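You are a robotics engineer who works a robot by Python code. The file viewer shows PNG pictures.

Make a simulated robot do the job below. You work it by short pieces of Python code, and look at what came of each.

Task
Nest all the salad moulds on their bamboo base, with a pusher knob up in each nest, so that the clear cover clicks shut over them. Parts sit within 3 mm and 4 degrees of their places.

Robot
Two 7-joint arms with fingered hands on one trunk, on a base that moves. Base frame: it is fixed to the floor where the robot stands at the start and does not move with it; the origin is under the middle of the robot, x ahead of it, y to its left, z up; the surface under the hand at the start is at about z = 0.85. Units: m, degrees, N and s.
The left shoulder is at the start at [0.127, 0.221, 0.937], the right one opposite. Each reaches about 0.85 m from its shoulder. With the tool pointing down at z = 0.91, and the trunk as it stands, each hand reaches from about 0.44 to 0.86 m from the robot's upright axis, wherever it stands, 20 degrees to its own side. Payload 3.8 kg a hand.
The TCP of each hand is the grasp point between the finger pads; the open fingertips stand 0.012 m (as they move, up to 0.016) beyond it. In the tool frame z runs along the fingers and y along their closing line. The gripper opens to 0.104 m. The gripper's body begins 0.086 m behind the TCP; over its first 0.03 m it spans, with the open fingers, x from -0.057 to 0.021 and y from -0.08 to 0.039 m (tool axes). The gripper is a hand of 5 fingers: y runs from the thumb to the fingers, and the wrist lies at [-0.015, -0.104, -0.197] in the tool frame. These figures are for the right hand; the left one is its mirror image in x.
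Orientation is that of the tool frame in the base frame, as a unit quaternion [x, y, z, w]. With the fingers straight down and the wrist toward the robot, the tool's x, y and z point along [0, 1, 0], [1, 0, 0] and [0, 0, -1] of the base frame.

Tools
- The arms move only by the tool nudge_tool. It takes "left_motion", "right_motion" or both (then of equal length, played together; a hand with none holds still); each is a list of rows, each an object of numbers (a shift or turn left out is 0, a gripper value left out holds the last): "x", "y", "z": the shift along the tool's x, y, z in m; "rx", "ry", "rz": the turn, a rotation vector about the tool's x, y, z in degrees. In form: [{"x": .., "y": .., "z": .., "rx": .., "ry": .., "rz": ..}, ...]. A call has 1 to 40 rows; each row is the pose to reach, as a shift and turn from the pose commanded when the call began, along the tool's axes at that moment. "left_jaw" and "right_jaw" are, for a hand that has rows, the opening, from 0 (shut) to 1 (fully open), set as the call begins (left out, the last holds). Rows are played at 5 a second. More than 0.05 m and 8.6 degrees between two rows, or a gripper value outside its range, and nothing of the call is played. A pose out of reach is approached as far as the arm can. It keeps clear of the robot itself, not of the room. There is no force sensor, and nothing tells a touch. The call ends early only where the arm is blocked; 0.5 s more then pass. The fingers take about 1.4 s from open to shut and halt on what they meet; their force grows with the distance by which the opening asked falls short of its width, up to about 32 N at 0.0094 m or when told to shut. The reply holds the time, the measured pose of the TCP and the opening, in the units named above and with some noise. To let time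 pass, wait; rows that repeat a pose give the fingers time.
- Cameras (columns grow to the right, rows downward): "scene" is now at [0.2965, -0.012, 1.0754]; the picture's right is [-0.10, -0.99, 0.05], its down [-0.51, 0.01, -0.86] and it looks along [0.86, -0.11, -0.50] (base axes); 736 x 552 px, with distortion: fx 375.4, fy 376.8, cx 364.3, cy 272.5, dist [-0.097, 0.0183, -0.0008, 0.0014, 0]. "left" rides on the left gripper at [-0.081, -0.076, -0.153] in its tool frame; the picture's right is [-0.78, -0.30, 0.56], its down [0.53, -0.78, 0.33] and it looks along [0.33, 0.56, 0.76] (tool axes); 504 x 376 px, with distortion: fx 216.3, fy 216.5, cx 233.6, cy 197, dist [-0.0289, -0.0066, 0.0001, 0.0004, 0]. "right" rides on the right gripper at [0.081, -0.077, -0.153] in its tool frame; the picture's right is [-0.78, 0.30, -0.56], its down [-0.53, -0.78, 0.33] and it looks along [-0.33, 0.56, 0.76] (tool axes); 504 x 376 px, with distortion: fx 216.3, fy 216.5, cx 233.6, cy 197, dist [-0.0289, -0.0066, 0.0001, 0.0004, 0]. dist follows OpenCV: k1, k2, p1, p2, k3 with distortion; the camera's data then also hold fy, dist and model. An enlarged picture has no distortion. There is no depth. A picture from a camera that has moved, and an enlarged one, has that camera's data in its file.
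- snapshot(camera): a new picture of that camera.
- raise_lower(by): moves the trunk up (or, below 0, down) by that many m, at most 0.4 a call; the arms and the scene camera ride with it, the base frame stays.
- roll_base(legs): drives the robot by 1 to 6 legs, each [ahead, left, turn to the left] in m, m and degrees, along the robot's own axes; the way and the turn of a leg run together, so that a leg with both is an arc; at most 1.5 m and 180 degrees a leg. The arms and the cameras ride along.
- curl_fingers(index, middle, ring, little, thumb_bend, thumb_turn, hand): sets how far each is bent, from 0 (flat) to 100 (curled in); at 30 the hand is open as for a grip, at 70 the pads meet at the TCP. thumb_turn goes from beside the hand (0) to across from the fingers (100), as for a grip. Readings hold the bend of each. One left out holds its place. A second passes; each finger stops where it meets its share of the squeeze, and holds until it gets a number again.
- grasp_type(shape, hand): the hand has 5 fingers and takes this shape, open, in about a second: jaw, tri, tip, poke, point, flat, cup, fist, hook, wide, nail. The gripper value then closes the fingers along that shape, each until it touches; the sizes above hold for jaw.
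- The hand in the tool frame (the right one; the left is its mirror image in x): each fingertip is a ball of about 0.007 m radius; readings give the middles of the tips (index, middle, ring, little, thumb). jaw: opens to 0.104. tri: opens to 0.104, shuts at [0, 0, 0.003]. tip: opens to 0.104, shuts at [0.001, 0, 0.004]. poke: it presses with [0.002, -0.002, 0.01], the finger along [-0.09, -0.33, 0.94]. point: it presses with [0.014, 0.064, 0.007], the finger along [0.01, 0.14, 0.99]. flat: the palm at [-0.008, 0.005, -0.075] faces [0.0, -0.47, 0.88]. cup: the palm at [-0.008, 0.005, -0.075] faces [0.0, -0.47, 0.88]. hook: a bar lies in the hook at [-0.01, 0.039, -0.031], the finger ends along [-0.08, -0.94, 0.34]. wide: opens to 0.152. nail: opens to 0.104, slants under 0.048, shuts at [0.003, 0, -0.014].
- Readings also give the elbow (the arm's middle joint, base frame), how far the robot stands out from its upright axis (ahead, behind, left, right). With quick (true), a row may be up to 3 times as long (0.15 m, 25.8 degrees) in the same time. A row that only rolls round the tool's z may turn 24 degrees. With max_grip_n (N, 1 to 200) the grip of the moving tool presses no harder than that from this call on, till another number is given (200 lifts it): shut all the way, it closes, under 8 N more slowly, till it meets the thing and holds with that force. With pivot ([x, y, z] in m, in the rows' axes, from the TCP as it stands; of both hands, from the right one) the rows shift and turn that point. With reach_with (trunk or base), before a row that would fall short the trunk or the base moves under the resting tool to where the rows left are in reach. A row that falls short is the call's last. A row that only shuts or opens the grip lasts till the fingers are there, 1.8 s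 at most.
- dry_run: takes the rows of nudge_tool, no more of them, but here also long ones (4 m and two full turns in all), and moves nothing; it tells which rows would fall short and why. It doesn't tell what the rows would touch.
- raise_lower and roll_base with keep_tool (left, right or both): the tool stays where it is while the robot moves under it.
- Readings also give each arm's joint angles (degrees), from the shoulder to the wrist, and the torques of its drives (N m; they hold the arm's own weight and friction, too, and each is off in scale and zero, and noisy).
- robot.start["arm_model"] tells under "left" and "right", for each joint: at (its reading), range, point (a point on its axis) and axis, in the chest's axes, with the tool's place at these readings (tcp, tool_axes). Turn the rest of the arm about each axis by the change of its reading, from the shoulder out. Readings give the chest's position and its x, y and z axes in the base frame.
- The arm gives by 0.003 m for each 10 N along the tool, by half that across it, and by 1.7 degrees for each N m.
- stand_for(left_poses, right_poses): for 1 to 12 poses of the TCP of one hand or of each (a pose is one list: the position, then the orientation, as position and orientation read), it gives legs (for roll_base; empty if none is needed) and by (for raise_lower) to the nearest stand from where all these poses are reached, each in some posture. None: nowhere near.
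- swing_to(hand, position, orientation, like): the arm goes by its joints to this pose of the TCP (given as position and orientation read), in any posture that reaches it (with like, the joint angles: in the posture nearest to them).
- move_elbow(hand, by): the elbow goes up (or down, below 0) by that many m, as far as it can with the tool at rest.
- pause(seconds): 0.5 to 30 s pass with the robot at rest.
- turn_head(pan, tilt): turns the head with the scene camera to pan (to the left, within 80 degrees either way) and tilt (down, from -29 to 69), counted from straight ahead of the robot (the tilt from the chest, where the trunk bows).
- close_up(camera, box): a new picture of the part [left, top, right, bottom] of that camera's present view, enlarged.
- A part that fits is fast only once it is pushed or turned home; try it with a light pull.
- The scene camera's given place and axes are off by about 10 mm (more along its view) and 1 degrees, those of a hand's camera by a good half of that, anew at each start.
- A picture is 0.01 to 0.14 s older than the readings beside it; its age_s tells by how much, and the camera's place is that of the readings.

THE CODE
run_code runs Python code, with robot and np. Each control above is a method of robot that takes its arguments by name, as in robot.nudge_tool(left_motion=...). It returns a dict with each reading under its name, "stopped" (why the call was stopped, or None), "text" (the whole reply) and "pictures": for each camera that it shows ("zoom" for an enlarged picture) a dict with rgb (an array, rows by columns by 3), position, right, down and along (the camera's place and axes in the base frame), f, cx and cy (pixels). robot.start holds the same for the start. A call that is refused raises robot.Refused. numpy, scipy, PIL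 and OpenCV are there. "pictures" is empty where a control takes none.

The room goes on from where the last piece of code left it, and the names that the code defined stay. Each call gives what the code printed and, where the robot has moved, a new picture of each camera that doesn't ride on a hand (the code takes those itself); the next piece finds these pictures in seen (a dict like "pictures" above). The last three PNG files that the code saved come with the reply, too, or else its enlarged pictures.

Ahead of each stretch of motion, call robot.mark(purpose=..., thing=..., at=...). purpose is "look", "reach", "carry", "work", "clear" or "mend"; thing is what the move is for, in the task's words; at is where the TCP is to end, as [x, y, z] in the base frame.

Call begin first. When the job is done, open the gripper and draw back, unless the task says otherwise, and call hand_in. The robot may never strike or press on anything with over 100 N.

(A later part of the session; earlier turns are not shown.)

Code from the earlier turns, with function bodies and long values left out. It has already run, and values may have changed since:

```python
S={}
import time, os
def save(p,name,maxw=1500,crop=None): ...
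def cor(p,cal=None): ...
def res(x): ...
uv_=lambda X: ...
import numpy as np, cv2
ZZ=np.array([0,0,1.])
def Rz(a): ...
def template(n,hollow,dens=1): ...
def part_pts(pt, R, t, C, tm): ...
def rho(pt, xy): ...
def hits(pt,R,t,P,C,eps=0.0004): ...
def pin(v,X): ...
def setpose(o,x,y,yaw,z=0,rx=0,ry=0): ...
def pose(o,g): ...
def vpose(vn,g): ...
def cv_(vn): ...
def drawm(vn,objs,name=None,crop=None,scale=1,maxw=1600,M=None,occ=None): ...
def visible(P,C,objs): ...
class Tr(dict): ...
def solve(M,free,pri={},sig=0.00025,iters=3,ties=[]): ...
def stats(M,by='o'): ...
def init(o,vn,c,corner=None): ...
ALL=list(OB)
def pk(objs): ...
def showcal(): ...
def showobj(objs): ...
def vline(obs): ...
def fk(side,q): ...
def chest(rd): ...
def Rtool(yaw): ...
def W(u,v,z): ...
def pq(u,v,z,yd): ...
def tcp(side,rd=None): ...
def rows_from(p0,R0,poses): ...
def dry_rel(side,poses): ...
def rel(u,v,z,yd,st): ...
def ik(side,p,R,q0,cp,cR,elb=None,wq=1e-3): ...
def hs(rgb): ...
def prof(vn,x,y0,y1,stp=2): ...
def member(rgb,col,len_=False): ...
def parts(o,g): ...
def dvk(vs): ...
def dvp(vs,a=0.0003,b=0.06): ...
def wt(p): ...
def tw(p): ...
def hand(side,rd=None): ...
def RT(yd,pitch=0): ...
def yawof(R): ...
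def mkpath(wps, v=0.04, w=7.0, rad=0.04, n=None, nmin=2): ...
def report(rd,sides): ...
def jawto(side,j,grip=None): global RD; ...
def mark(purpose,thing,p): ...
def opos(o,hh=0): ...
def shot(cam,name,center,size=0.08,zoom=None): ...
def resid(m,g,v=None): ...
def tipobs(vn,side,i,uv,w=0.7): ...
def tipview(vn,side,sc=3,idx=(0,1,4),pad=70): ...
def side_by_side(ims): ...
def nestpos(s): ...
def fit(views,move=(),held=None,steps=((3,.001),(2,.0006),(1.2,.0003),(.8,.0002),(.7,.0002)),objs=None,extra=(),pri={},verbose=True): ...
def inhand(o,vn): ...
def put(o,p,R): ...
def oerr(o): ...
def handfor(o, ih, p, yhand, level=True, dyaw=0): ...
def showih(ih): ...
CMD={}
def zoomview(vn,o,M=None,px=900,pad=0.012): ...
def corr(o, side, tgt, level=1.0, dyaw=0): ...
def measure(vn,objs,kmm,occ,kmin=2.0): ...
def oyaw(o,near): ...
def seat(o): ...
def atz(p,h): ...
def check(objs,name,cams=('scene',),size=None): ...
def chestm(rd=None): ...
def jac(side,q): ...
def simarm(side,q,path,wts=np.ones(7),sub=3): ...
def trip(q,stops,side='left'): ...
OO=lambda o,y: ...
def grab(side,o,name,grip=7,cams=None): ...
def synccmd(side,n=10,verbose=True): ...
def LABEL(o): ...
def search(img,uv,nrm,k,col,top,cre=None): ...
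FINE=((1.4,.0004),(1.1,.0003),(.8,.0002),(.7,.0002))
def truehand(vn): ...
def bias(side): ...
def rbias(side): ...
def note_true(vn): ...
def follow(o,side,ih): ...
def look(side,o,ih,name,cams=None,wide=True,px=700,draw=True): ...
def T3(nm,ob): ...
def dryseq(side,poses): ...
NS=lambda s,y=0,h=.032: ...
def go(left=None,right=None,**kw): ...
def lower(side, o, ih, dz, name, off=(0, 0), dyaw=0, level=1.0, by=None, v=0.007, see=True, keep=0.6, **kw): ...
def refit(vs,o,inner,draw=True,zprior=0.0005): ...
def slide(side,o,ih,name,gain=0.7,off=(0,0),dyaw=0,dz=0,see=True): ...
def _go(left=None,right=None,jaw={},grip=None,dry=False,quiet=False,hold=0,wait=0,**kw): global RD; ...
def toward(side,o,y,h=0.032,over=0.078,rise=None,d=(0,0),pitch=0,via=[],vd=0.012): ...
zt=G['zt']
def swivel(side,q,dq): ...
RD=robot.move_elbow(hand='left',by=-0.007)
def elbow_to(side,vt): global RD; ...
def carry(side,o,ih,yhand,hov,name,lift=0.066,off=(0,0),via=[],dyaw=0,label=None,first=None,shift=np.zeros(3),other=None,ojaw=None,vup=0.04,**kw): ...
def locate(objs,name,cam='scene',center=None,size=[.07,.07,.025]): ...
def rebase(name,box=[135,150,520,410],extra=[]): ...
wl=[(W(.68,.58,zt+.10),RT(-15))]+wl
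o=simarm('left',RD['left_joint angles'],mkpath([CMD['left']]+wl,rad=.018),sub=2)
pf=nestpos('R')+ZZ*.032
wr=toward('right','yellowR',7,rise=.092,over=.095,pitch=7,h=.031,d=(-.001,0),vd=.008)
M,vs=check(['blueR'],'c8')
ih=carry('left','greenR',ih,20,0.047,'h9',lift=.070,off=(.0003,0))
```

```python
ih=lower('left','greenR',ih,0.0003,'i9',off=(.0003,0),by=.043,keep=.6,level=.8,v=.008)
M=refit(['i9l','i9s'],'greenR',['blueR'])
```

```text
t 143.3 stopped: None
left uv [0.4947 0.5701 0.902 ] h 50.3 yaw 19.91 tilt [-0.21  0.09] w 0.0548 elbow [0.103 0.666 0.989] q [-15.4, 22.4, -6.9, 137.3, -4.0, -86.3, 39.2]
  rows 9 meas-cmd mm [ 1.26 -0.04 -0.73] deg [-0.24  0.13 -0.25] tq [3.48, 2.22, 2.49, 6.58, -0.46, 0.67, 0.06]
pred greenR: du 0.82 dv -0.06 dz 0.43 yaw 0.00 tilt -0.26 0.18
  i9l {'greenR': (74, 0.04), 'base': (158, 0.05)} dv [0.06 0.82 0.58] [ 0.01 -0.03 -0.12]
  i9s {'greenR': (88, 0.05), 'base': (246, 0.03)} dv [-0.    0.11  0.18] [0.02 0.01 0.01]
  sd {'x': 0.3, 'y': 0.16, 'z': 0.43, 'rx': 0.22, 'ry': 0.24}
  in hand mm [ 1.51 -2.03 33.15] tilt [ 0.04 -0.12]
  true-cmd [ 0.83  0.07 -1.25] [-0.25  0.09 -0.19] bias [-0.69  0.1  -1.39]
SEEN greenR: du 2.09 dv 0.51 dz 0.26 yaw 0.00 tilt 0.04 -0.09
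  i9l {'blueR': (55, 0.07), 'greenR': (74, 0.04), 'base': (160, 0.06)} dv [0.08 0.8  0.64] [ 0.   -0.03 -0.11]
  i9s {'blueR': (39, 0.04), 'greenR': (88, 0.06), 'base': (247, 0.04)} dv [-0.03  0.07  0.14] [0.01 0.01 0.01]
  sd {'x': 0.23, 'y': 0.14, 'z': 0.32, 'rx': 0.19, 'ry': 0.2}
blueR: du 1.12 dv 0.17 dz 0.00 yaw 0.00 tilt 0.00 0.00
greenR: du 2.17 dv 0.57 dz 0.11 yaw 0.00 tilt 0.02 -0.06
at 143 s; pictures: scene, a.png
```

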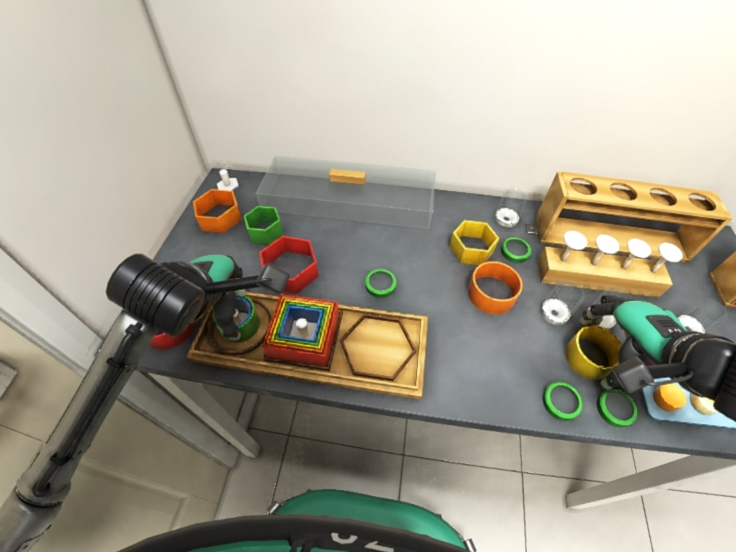

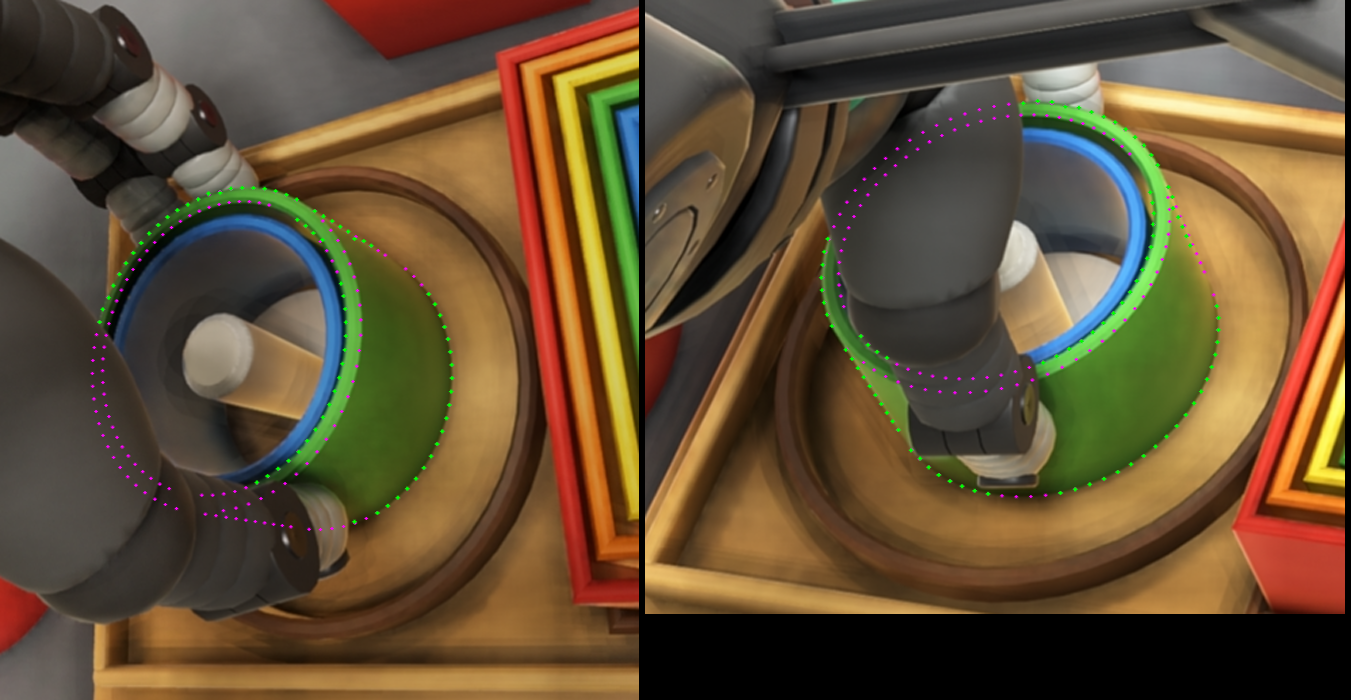

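```python
print(oerr('greenR'))
```

```text
greenR: du 2.17 dv 0.57 dz 0.11 yaw 0.00 tilt 0.02 -0.06
at 143 s; pictures: none, as the robot has not moved
```

```python
mark('carry',LABEL('greenR'),CMD['left'][0]-W(.0018,.0005,0))
ih=slide('left','greenR',ih,'k9',gain=.8)
M=refit(['k9l','k9s'],'greenR',['blueR'])
```

```text
t 144.1 stopped: None
left uv [0.4918 0.5685 0.9017] h 50.0 yaw 19.91 tilt [-0.21  0.09] w 0.0547 elbow [0.103 0.665 0.991] q [-15.8, 22.3, -7.1, 137.7, -4.4, -86.3, 39.4]
  rows 2 meas-cmd mm [ 0.1  -1.21 -1.03] deg [-0.24  0.13 -0.25] tq [3.95, 1.92, 2.16, 6.37, -0.39, 0.63, 0.03]
pred greenR: du -1.06 dv 0.25 dz 0.11 yaw 0.00 tilt -0.16 -0.36
  k9l {'greenR': (75, 0.05), 'base': (165, 0.08)} dv [-0.33  0.43 -0.06] [ 0.03  0.02 -0.07]
  k9s {'greenR': (86, 0.05), 'base': (229, 0.06)} dv [-0.22  0.22  0.11] [ 0.03  0.03 -0.  ]
  sd {'x': 0.3, 'y': 0.17, 'z': 0.44, 'rx': 0.23, 'ry': 0.25}
  in hand mm [ 1.67 -2.08 33.05] tilt [ 0.07 -0.12]
  true-cmd [ 0.37 -0.83 -1.36] [-0.23  0.05 -0.17] bias [-0.64 -0.3  -1.36]
SEEN greenR: du -0.19 dv -0.70 dz 0.25 yaw 0.00 tilt -0.01 -0.08
  k9l {'blueR': (57, 0.08), 'greenR': (74, 0.05), 'base': (165, 0.07)} dv [-0.35  0.46 -0.05] [ 0.04  0.03 -0.07]
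  k9s {'blueR': (40, 0.08), 'greenR': (86, 0.06), 'base': (229, 0.06)} dv [-0.22  0.23  0.11] [ 0.04  0.03 -0.01]
  sd {'x': 0.23, 'y': 0.14, 'z': 0.33, 'rx': 0.19, 'ry': 0.2}
blueR: du 1.08 dv 0.18 dz 0.00 yaw 0.00 tilt 0.00 0.00
greenR: du -0.13 dv -0.65 dz 0.12 yaw 0.00 tilt -0.01 -0.05
at 144 s; pictures: scene, a.png
```

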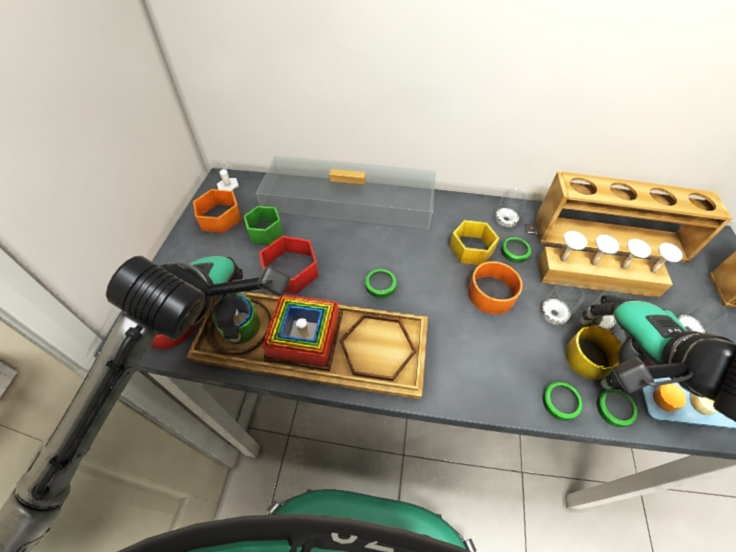

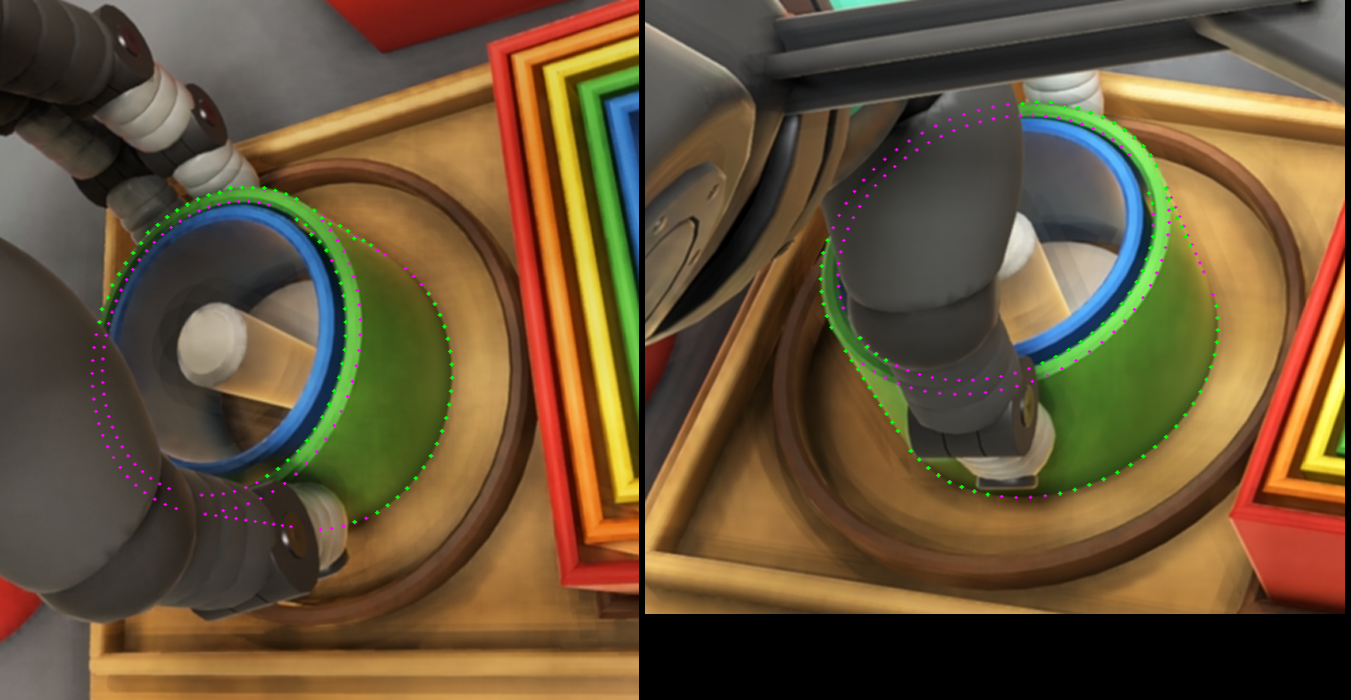

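```python
seat('greenR')
mark('reach',LABEL('yellowR'),CMD['right'][0])
ih=grab('right','yellowR','y0',grip=7);note_true('y0r')
```

```text
t 145.4 stopped: None
right uv [0.5231 0.0366 0.8841] h 32.4 yaw 7.12 tilt [7.07 0.77] w 0.0684 elbow [ 0.178 -0.177  1.232] q [56.7, 87.3, -91.5, 126.9, -164.5, 35.1, -107.7]
  tips [[0.0091, 0.0404, 0.0041], [-0.0089, 0.0379, 0.0046], [-0.0001, -0.0432, 0.0027]] [44.0, 46.0, 95.0, 96.0, 43.0, 99.0]
  y0r {'yellowR': (70, 0.03)} dv [-0.15 -0.24  0.06] [ 0.04 -0.03  0.01]
  y0s {'yellowR': (81, 0.05)} dv [-0.15 -0.04 -0.18] [ 0. -0. -0.]
  sd {'x': 0.53, 'y': 0.39, 'z': 0.61, 'rx': 0.18, 'ry': 0.19}
  in hand mm [ 0.57 -5.81 31.63] tilt [-0.17  7.16]
yellowR [ 0.4965 -0.1635  0.8519] [0.5213 0.0374] 22.33
yellowR: du 31.71 dv -533.02 dz -16.21 yaw 0.00 tilt 0.11 -0.02
  true-cmd [-0.93  0.88  0.55] [-0.14 -0.03 -0.  ] bias [-0.55  0.97 -0.48]
at 145 s; pictures: scene, a.png
```

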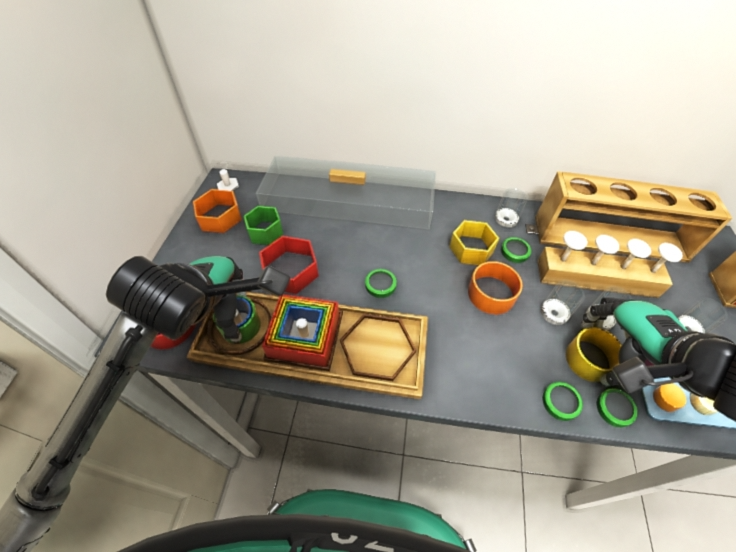

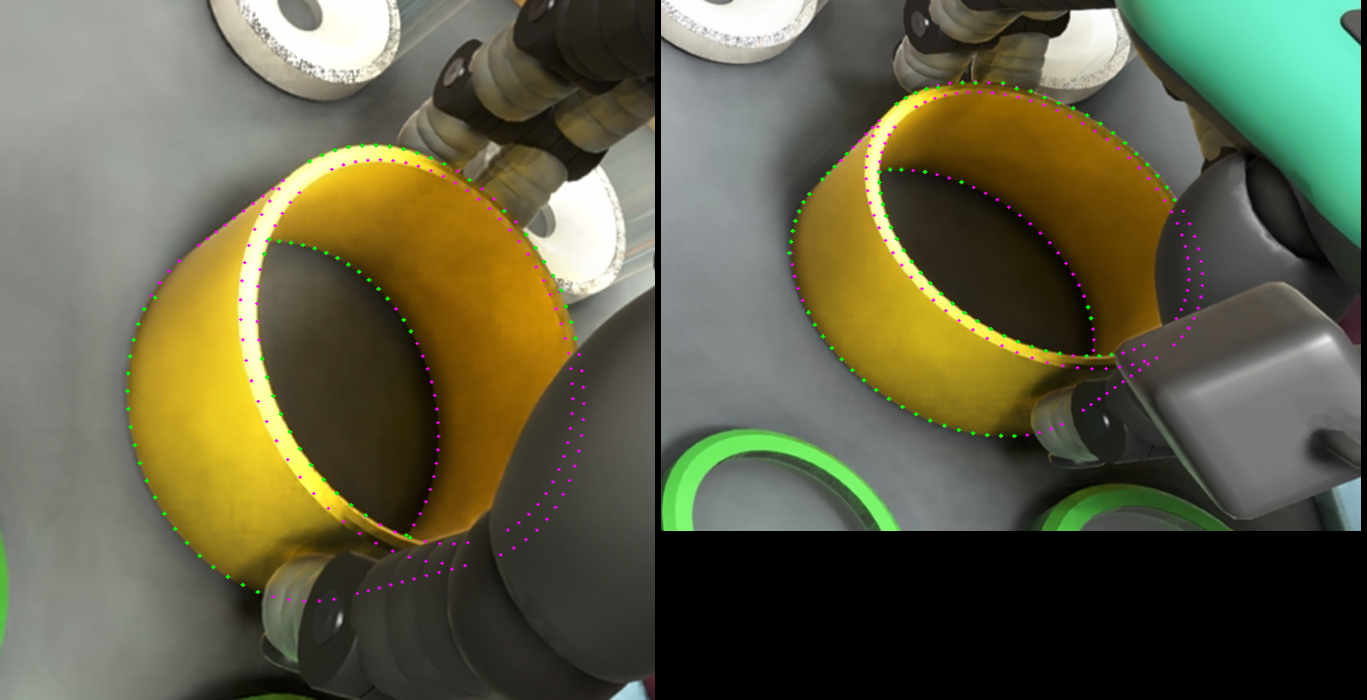

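```python
p0,R0=CMD['left']
ih=carry('right','yellowR',ih,RT(45,7),.047,'y1',lift=.085,shift=W(-.008,0,0),other=[(atz(p0,.088),R0,.014),(W(.655,.69,zt+.105),RT(25))],ojaw=.74)
```

```text
t 151.3 stopped: None
left uv [0.6531 0.6902 0.9574] h 105.7 yaw 24.85 tilt [ 0.11 -0.04] w 0.0795 elbow [0.255 0.684 1.014] q [17.7, 26.2, 1.6, 105.9, 10.3, -87.6, 27.6]
right uv [0.4932 0.5689 0.946 ] h 94.3 yaw 44.96 tilt [5.07 4.93] w 0.0623 elbow [0.413 0.139 1.127] q [65.8, 0.0, -89.8, 96.0, -152.2, 65.5, -123.6]
  rows 21 meas-cmd mm [-1.91  0.23  0.71] deg [-0.04 -0.11 -0.15] tq [10.59, 5.57, 3.59, 6.48, -0.32, 0.74, 0.01]
  rows 21 meas-cmd mm [ 1.45 -1.58 -1.67] deg [-0.06  0.18 -0.06] tq [13.03, -3.05, 8.71, 3.08, -0.66, -0.71, 0.02]
pred yellowR: du 0.00 dv 0.00 dz 47.00 yaw 0.00 tilt 0.00 0.00
  y1r {'yellowR': (107, 0.04), 'base': (243, 0.09)} dv [-2.22  1.07  0.81] [ 0.03 -0.06 -0.04]
  y1s {'yellowR': (57, 0.02), 'base': (209, 0.04)} dv [ 0.05 -0.11  0.29] [-0.   -0.    0.01]
  sd {'x': 0.22, 'y': 0.1, 'z': 0.26, 'rx': 0.2, 'ry': 0.15}
  in hand mm [ 0.58 -5.45 30.91] tilt [-0.39  7.28]
  true-cmd [ 1.05  0.08 -1.95] [-0.06  0.1  -0.06] bias [-0.43  0.73 -0.72]
SEEN yellowR: du 1.75 dv -0.71 dz 46.29 yaw 0.00 tilt 0.28 -0.06
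at 151 s; pictures: scene, a.png
```

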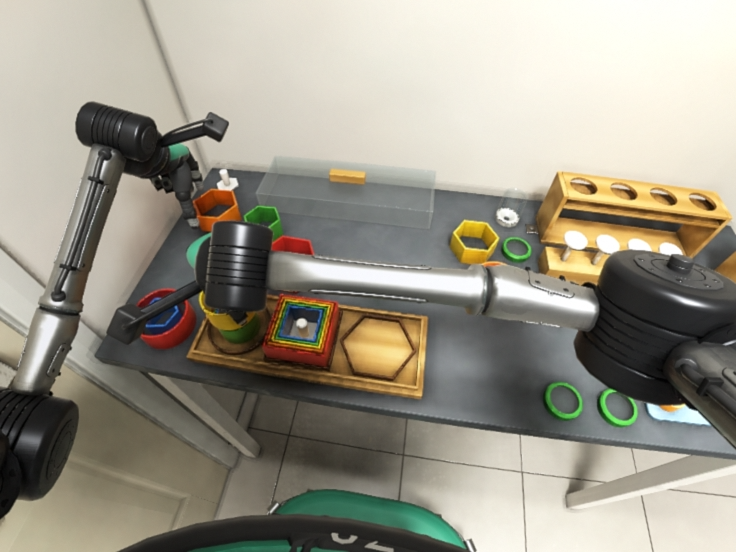

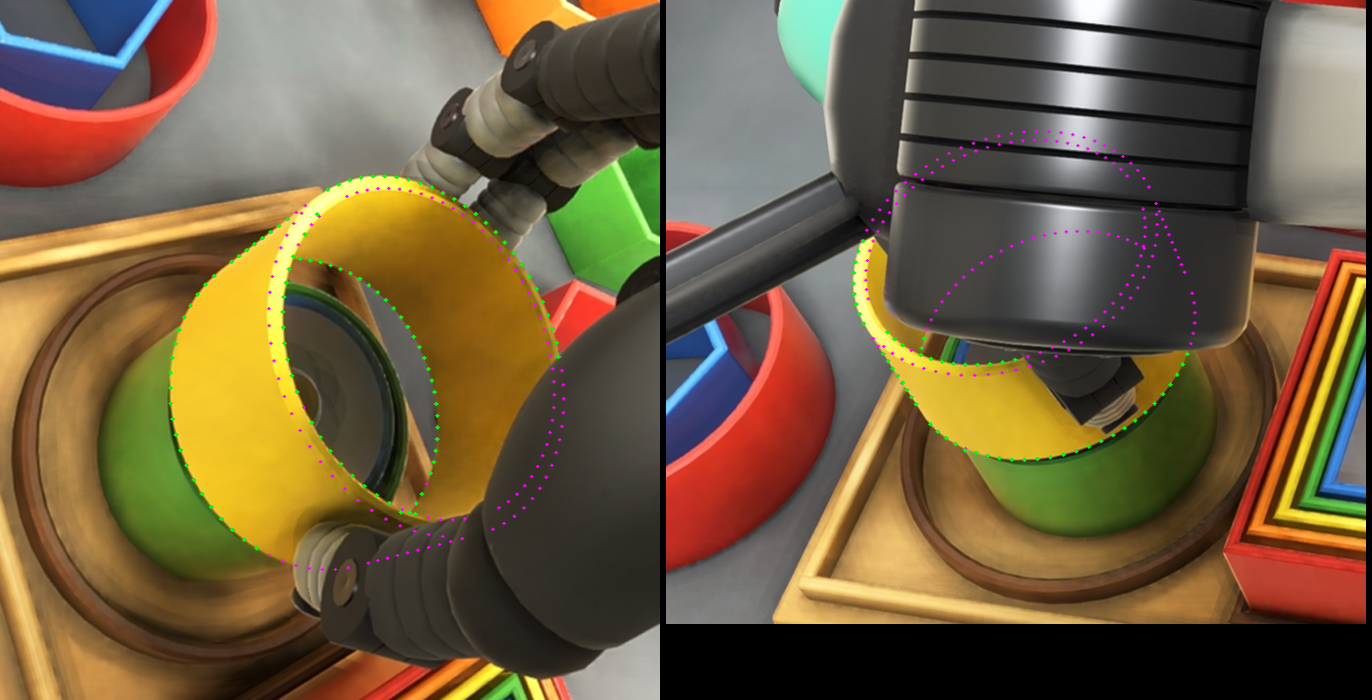

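```python
M=fit(['y1r','y1s'],move=['greenR'],held='yellowR',steps=FINE);print(oerr('greenR'));print(oerr('yellowR'));ih=inhand('yellowR','y1r')
```

```text
y1r {'yellowR': (108, 0.04), 'greenR': (51, 0.07), 'base': (242, 0.08)} dv [-2.18  1.09  0.78] [ 0.03 -0.07 -0.03]
  y1s {'yellowR': (57, 0.02), 'greenR': (31, 0.06), 'base': (209, 0.04)} dv [ 0.07 -0.1   0.31] [-0.   -0.    0.01]
  sd {'x': 0.22, 'y': 0.1, 'z': 0.26, 'rx': 0.2, 'ry': 0.15}
greenR: du -0.05 dv -1.25 dz 0.00 yaw 0.00 tilt 0.00 0.00
yellowR: du 1.74 dv -0.72 dz 46.31 yaw 0.00 tilt 0.28 -0.07
at 151 s; pictures: none, as the robot has not moved
```

```python
mark('carry',LABEL('yellowR'),CMD['right'][0]-ZZ*.046)
ih=lower('right','yellowR',ih,.0002,'y2',off=(0,-.0007),by=.043,keep=.5,level=.8,v=.008)
M=refit(['y2r','y2s'],'yellowR',['greenR'])
```

```text
t 153.6 stopped: None
right uv [0.4893 0.5691 0.9018] h 50.1 yaw 45.07 tilt [5.16 4.8 ] w 0.0623 elbow [0.401 0.141 1.109] q [62.6, -0.3, -93.8, 92.3, -156.7, 60.9, -121.4]
  rows 9 meas-cmd mm [-1.39 -1.1   0.85] deg [-0.14  0.31  0.02] tq [12.21, -3.71, 8.11, 2.77, -0.59, -0.55, 0.02]
pred yellowR: du -0.73 dv -0.36 dz 0.79 yaw 0.00 tilt 0.03 0.01
  y2r {'yellowR': (67, 0.16), 'base': (201, 0.04)} dv [-1.03 -1.2   0.89] [ 0.06 -0.02  0.03]
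  y2s {'yellowR': (27, 0.11), 'base': (152, 0.07)} dv [ 0.21  0.03 -0.22] [0.02 0.   0.  ]
  sd {'x': 0.41, 'y': 0.23, 'z': 0.51, 'rx': 0.41, 'ry': 0.38}
  in hand mm [ 0.65 -5.89 31.37] tilt [0.11 9.55]
  true-cmd [-0.7   1.03 -0.77] [ 0.03  0.26 -0.07] bias [-0.53  0.78 -0.52]
SEEN yellowR: du -1.41 dv -0.23 dz 0.22 yaw 0.00 tilt 1.49 1.87
  y2r {'yellowR': (63, 0.06), 'greenR': (49, 0.07), 'base': (179, 0.04)} dv [-1.09 -1.3   1.03] [ 0.04 -0.02  0.02]
  y2s {'yellowR': (26, 0.11), 'greenR': (10, 0.15), 'base': (153, 0.06)} dv [ 0.25  0.05 -0.19] [0.02 0.   0.01]
  sd {'x': 0.25, 'y': 0.14, 'z': 0.27, 'rx': 0.26, 'ry': 0.23}
greenR: du -0.18 dv -0.18 dz 0.00 yaw 0.00 tilt 0.00 0.00
yellowR: du -0.94 dv 0.27 dz 0.34 yaw 0.00 tilt 0.03 -0.01
at 154 s; pictures: scene, a.png
```

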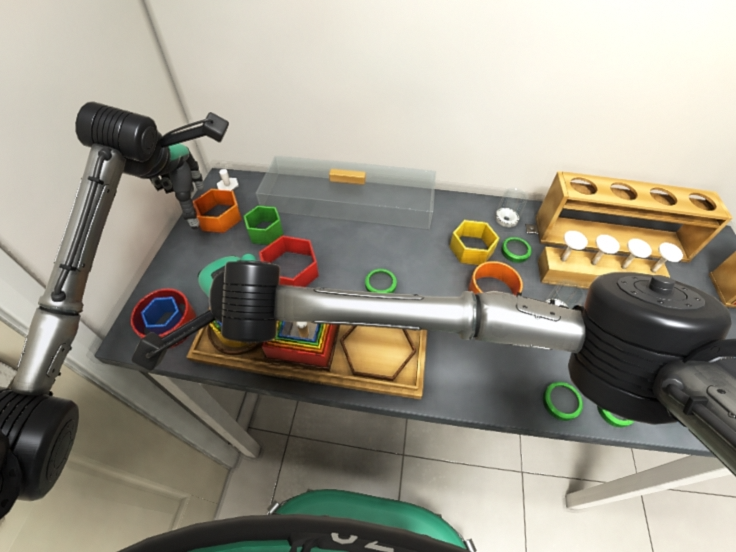

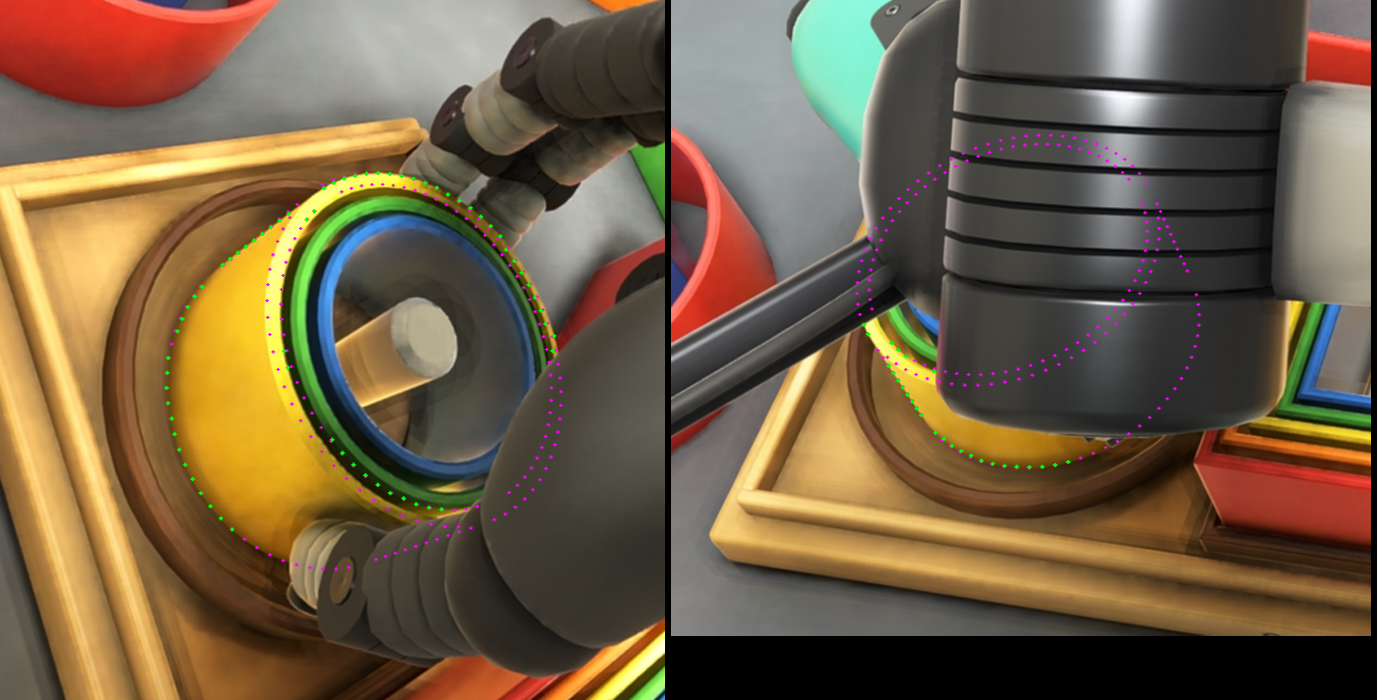

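```python
seat('yellowR')
for y in (-10,-15,-20,-25):
    wps=toward('right','orangeR',y,rise=.092)
    try:
        r=go(right=wps,dry=True)
    except Exception as e: print(y,e)
    q=simarm('right',RD['right_joint angles'],mkpath([CMD['right']]+wps))
    print(y,np.round(q[-1][0],1),np.round(q[-1][1],3))
showobj(['orangeR','yellowH'])
print(RD['right_fingertips'])
```

```text
{'right': 21} ['every row is in reach']
-10 [  59.    46.8  -81.   108.  -153.1   71.8 -101.2] [ 0.333 -0.083  1.139]
{'right': 21} ['every row is in reach']
-15 [  58.4   45.2  -80.2  107.4 -154.2   75.9  -97.1] [ 0.337 -0.076  1.134]
{'right': 21} ['every row is in reach']
-20 [  57.7   43.4  -79.3  106.6 -155.    79.9  -93.3] [ 0.34  -0.069  1.129]
{'right': 21} ['every row is in reach']
-25 [  57.1   41.6  -78.4  105.6 -155.7   83.8  -89.6] [ 0.344 -0.062  1.124]
orangeR [ 0.6446 -0.0675  0.8517] [0.6219 0.1825] 22.33
yellowH [ 0.7444 -0.0737  0.8517] [0.7166 0.2146] 0.02
[[0.0083, 0.0396, 0.0041], [-0.0091, 0.0371, 0.0037], [-0.026, -0.0052, -0.0647], [-0.0372, -0.0066, -0.0704], [0.0, -0.0413, 0.0031]]
at 154 s; pictures: scene
```

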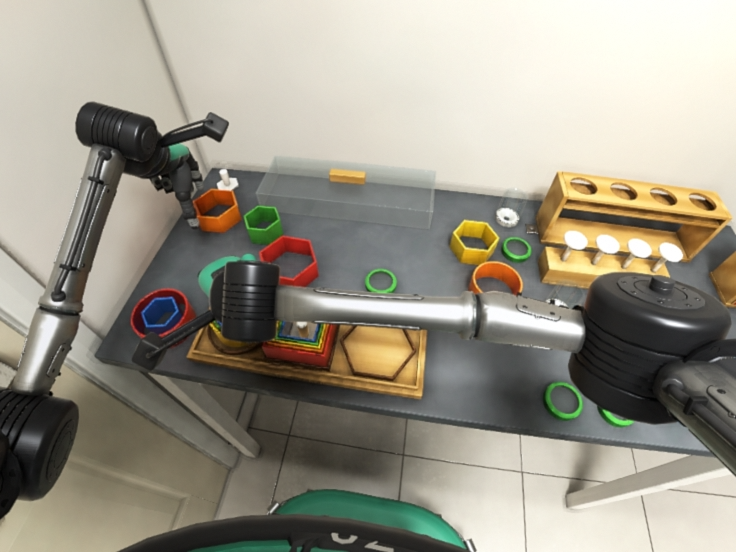

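```python
wps=toward('right','orangeR',-22,rise=.092,pitch=3,h=.033)
mark('reach',LABEL('orangeR'),wps[-1][0])
go(right=wps,jaw={'right':.89},wait=2)
shot('right','o_r',opos('orangeR',.02),[.09,.09,.03]);save(S['o_r']['rgb'] if 'rgb' in S['o_r'] else S['o_r']['img'],'a',900)
M,vs=check(['yellowR','greenR','blueR'],'cR3')
```

```text
t 159.7 stopped: None
right uv [0.6215 0.1814 0.8841] h 32.4 yaw -21.97 tilt [ 2.84 -1.21] w 0.0902 elbow [ 0.339 -0.066  1.128] q [56.8, 42.9, -80.0, 107.6, -159.3, 82.1, -89.9]
  rows 21 meas-cmd mm [-0.9  -0.38 -1.11] deg [-0.14  0.03 -0.03] tq [12.6, 2.43, 7.45, 2.71, -0.81, -0.26, 0.01]
  cR3s {'blueR': (81, 0.05), 'yellowR': (117, 0.04), 'greenR': (75, 0.07), 'base': (288, 0.03)} dv [0.07 0.24 0.02] [ 0.04  0.01 -0.01]
yellowR: du -1.02 dv 0.49 dz 0.00 yaw 0.00 tilt 0.00 0.00
greenR: du -0.25 dv -0.16 dz 0.00 yaw 0.00 tilt 0.00 0.00
blueR: du 0.92 dv 0.11 dz 0.00 yaw 0.00 tilt 0.00 0.00
at 160 s; pictures: scene, a.png
```

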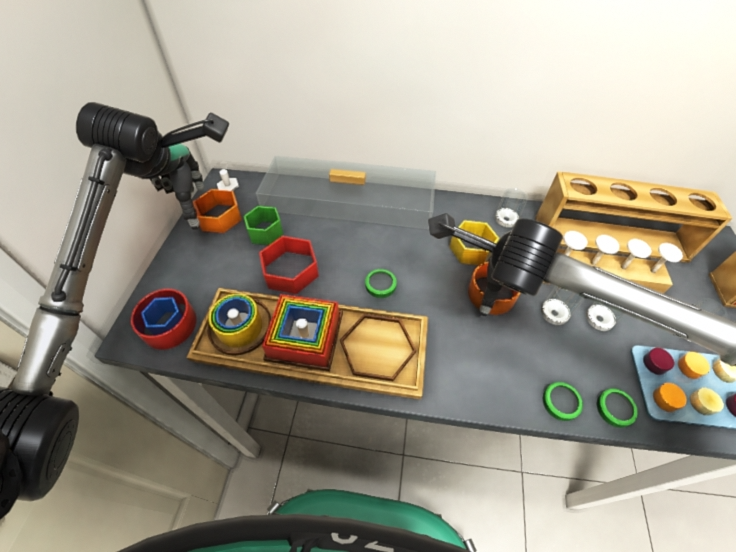

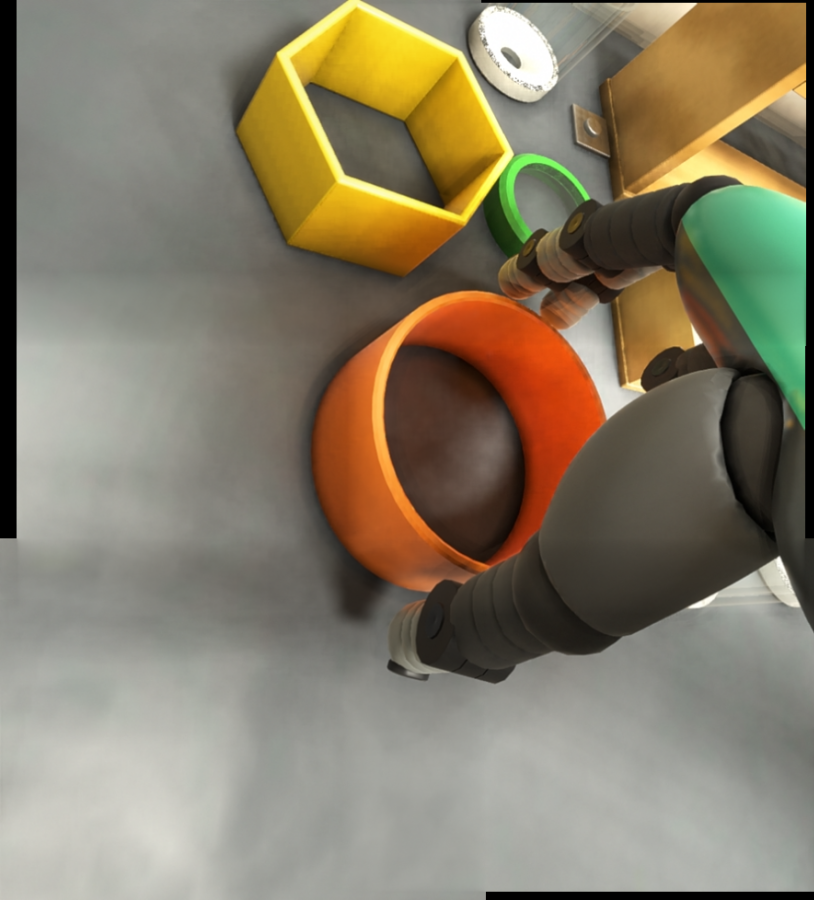

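```python
ih=grab('right','orangeR','o0',grip=7);note_true('o0r')
```

```text
t 161.2 stopped: None
right uv [0.6216 0.1813 0.8846] h 32.9 yaw -21.97 tilt [ 2.84 -1.21] w 0.0737 elbow [ 0.339 -0.066  1.128] q [56.9, 42.9, -79.9, 107.7, -159.3, 82.1, -89.9]
  tips [[0.0088, 0.0451, 0.0034], [-0.0084, 0.0438, 0.004], [0.0001, -0.0427, 0.003]] [41.0, 42.0, 98.0, 99.0, 42.0, 99.0]
  o0r {'orangeR': (109, 0.04)} dv [-0.7   0.78 -0.4 ] [-0.05 -0.1  -0.03]
  o0s {'orangeR': (94, 0.02)} dv [ 0.04 -0.09  0.01] [0.01 0.02 0.01]
  sd {'x': 0.19, 'y': 0.3, 'z': 0.38, 'rx': 0.14, 'ry': 0.15}
  in hand mm [ 0.5  -0.91 32.46] tilt [-0.14  2.61]
orangeR [ 0.6451 -0.0682  0.8521] [0.6227 0.182 ] 22.33
orangeR: du 133.07 dv -388.44 dz -16.02 yaw 0.00 tilt -0.23 0.05
  true-cmd [-0.57  0.14 -0.69] [-0.09  0.27  0.11] bias [-0.56  0.68 -0.6 ]
at 161 s; pictures: scene, a.png
```

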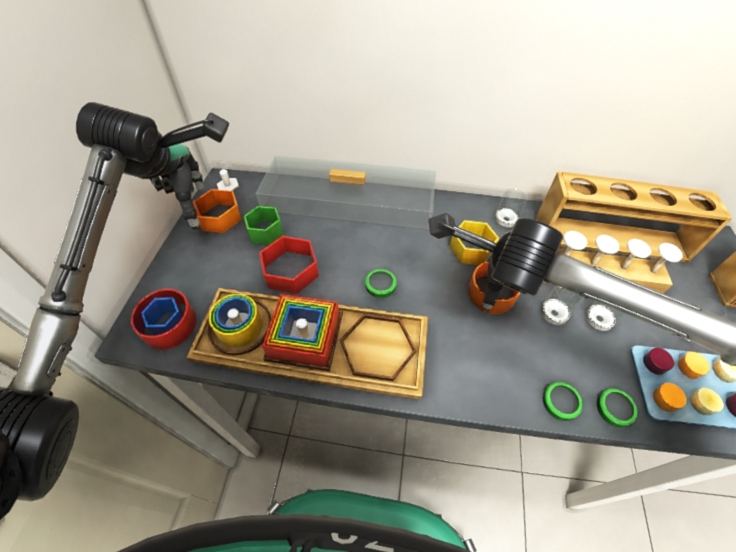

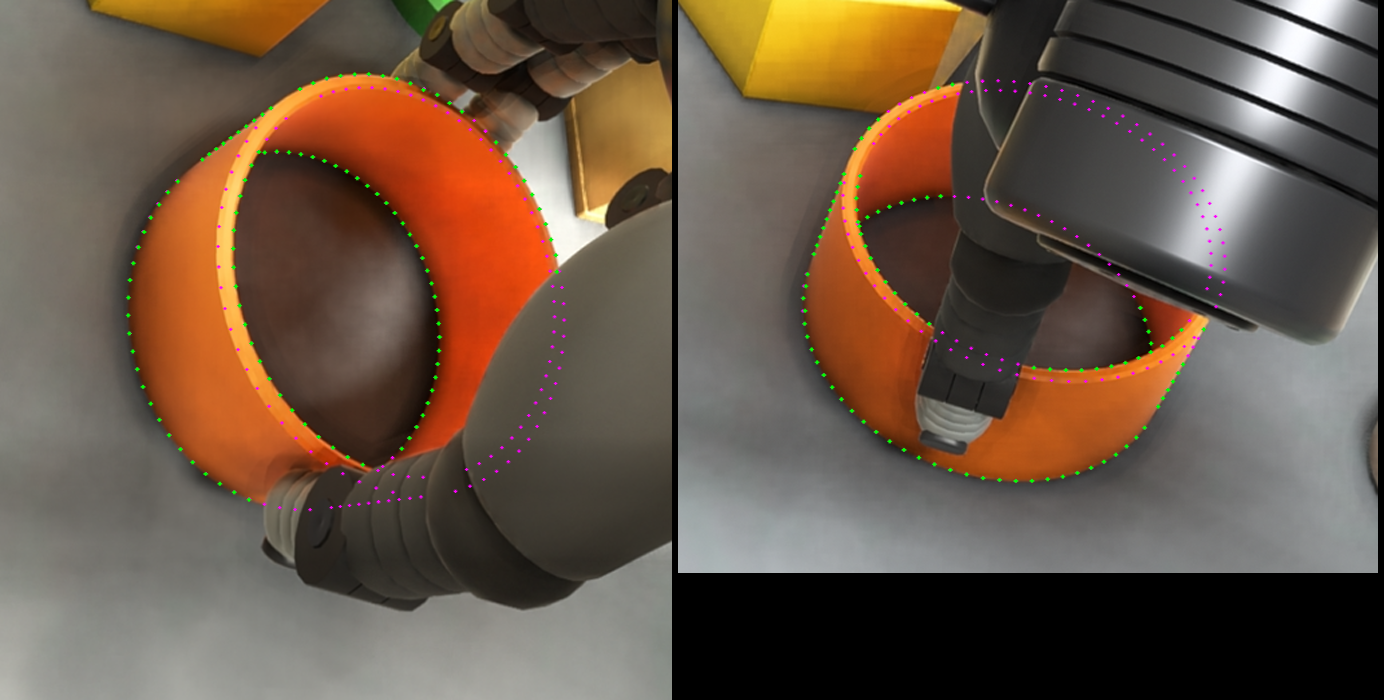

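```python
ih=carry('right','orangeR',ih,RT(40,3),.047,'o1',lift=.072,off=(-.0006,.0003))
```

```text
t 165.3 stopped: None
right uv [0.4904 0.5691 0.9488] h 97.1 yaw 39.69 tilt [2.5 1.5] w 0.0721 elbow [0.415 0.159 1.144] q [69.6, -3.5, -91.2, 93.2, -147.3, 70.5, -118.4]
  rows 18 meas-cmd mm [ 1.01 -0.28  0.65] deg [-0.1  -0.29 -0.31] tq [12.61, -3.22, 8.19, 2.23, -0.78, -0.59, 0.05]
pred orangeR: du -0.60 dv 0.30 dz 47.00 yaw 0.00 tilt 0.00 0.00
  o1r {'orangeR': (101, 0.04), 'base': (207, 0.09)} dv [ 0.03 -0.65 -0.15] [0.04 0.05 0.03]
  o1s {'orangeR': (82, 0.04), 'base': (244, 0.05)} dv [0.07 0.16 0.16] [0.02 0.   0.02]
  sd {'x': 0.19, 'y': 0.08, 'z': 0.24, 'rx': 0.16, 'ry': 0.14}
  in hand mm [ 1.57 -1.34 32.08] tilt [-1.27  2.66]
  true-cmd [0.68 1.4  0.66] [-0.01 -0.24 -0.24] bias [-0.25  0.77 -0.46]
SEEN orangeR: du -0.19 dv 1.58 dz 48.62 yaw 0.00 tilt 0.42 -0.87
at 165 s; pictures: scene, a.png
```

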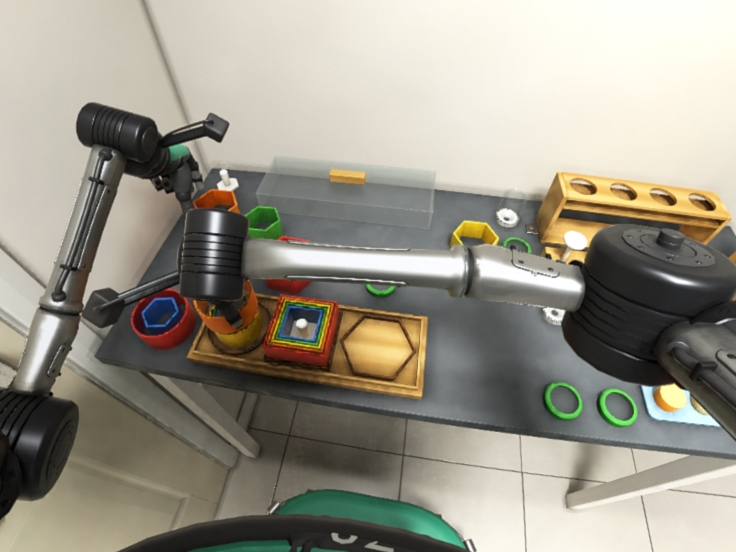

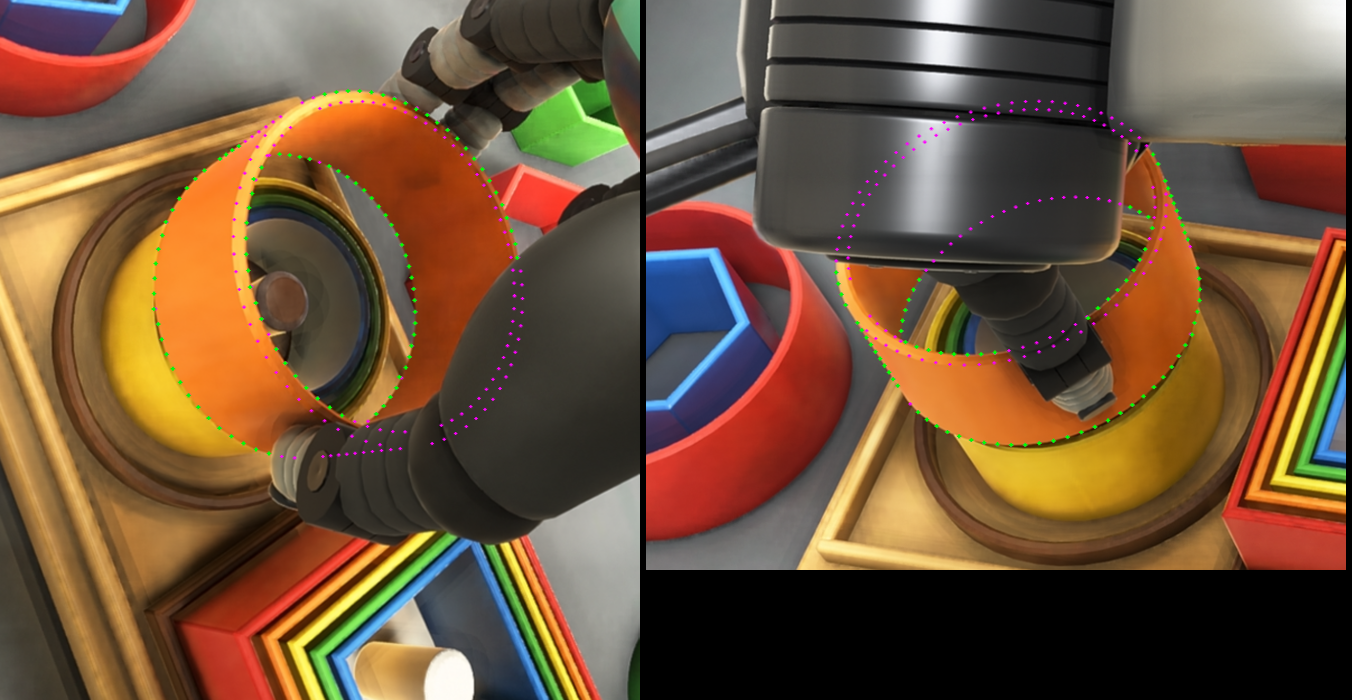

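```python
mark('carry',LABEL('orangeR'),CMD['right'][0]-ZZ*.048)
ih=lower('right','orangeR',ih,.0002,'o2',off=(-.0005,.0003),by=.043,keep=.5,level=.8,v=.008)
M=refit(['o2r','o2s'],'orangeR',['yellowR','greenR'])
```

```text
t 167.5 stopped: None
right uv [0.488  0.5695 0.9004] h 48.7 yaw 39.77 tilt [2.61 1.  ] w 0.0721 elbow [0.408 0.162 1.124] q [65.7, -3.8, -95.1, 89.4, -151.7, 66.2, -117.3]
  rows 9 meas-cmd mm [-1.4   0.7   0.08] deg [ 0.1  -0.07 -0.26] tq [12.24, -4.4, 7.91, 1.95, -0.73, -0.5, 0.07]
pred orangeR: du -1.14 dv -0.05 dz -0.35 yaw 0.00 tilt 0.39 -0.14
  o2r {'orangeR': (71, 0.04), 'base': (181, 0.06)} dv [-0.8  -0.26  0.04] [-0.05 -0.04 -0.  ]
  o2s {'orangeR': (48, 0.04), 'base': (154, 0.06)} dv [ 0.19 -0.02 -0.03] [0.01 0.01 0.01]
  sd {'x': 0.22, 'y': 0.13, 'z': 0.27, 'rx': 0.26, 'ry': 0.21}
  in hand mm [ 1.34 -1.42 32.03] tilt [-0.84  2.66]
  true-cmd [-0.46  0.71 -0.07] [ 0.16 -0.01 -0.23] bias [-0.16  0.71 -0.38]
SEEN orangeR: du -1.22 dv -0.22 dz 0.09 yaw 0.00 tilt 0.03 -0.01
  o2r {'orangeR': (72, 0.04), 'yellowR': (37, 0.03), 'greenR': (54, 0.06), 'base': (178, 0.05)} dv [-0.79 -0.22  0.04] [-0.04 -0.05 -0.  ]
  o2s {'orangeR': (48, 0.04), 'yellowR': (4, 0.4), 'base': (153, 0.06)} dv [ 0.18 -0.01 -0.03] [0.01 0.01 0.01]
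  sd {'x': 0.19, 'y': 0.11, 'z': 0.24, 'rx': 0.21, 'ry': 0.18}
yellowR: du -1.02 dv 0.36 dz 0.00 yaw 0.00 tilt 0.00 0.00
greenR: du -0.27 dv -0.19 dz 0.00 yaw 0.00 tilt 0.00 0.00
orangeR: du -1.21 dv -0.23 dz 0.08 yaw 0.00 tilt 0.03 -0.01
at 168 s; pictures: scene, a.png
```

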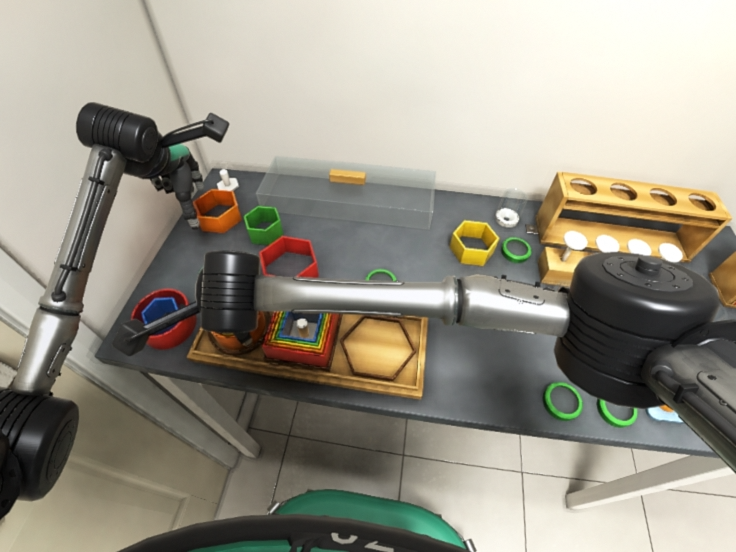

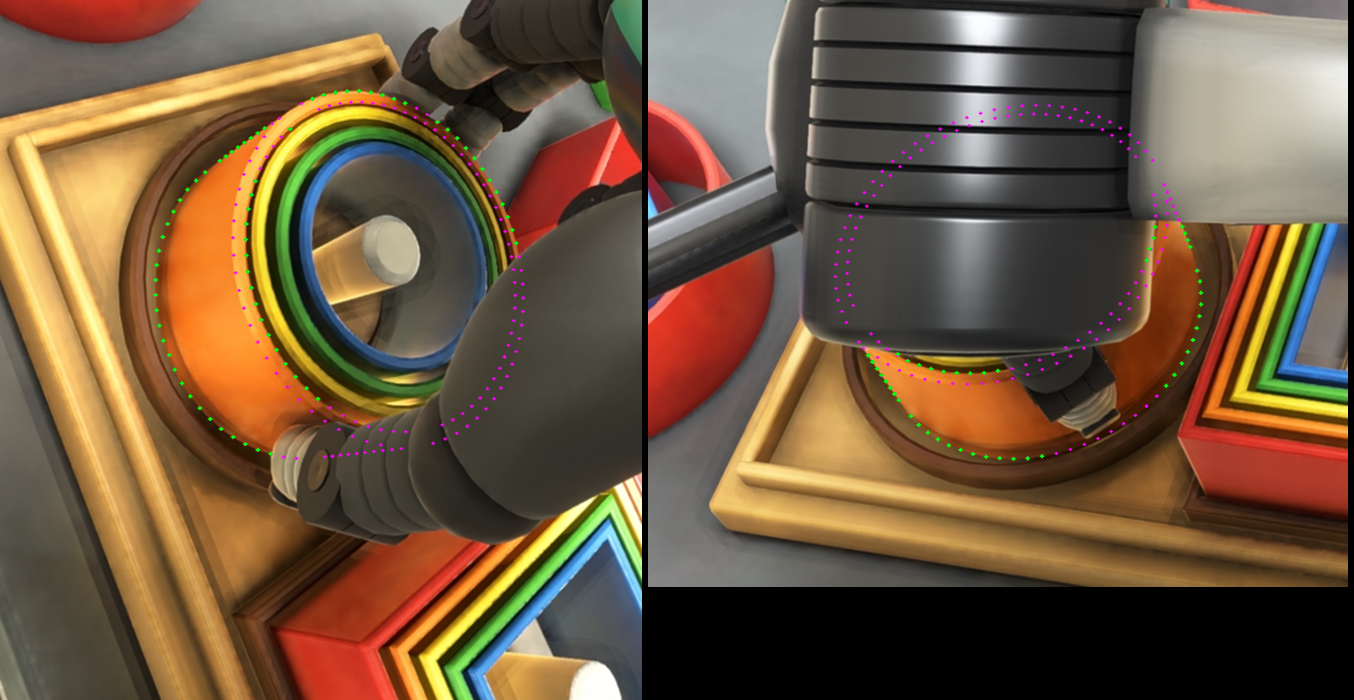

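```python
seat('orangeR')
print(robot.start['arm_model']['left'].keys() if isinstance(robot.start['arm_model']['left'],dict) else '')
print(RD['left_joint angles'],RD['left_elbow'])
```

```text
dict_keys(['at', 'range', 'point', 'axis', 'slides', 'tcp', 'tool_axes'])
[17.7, 26.2, 1.6, 105.8, 10.2, -87.5, 27.6] [0.4992, 0.5359, 1.0124]
at 168 s; pictures: none, as the robot has not moved
```

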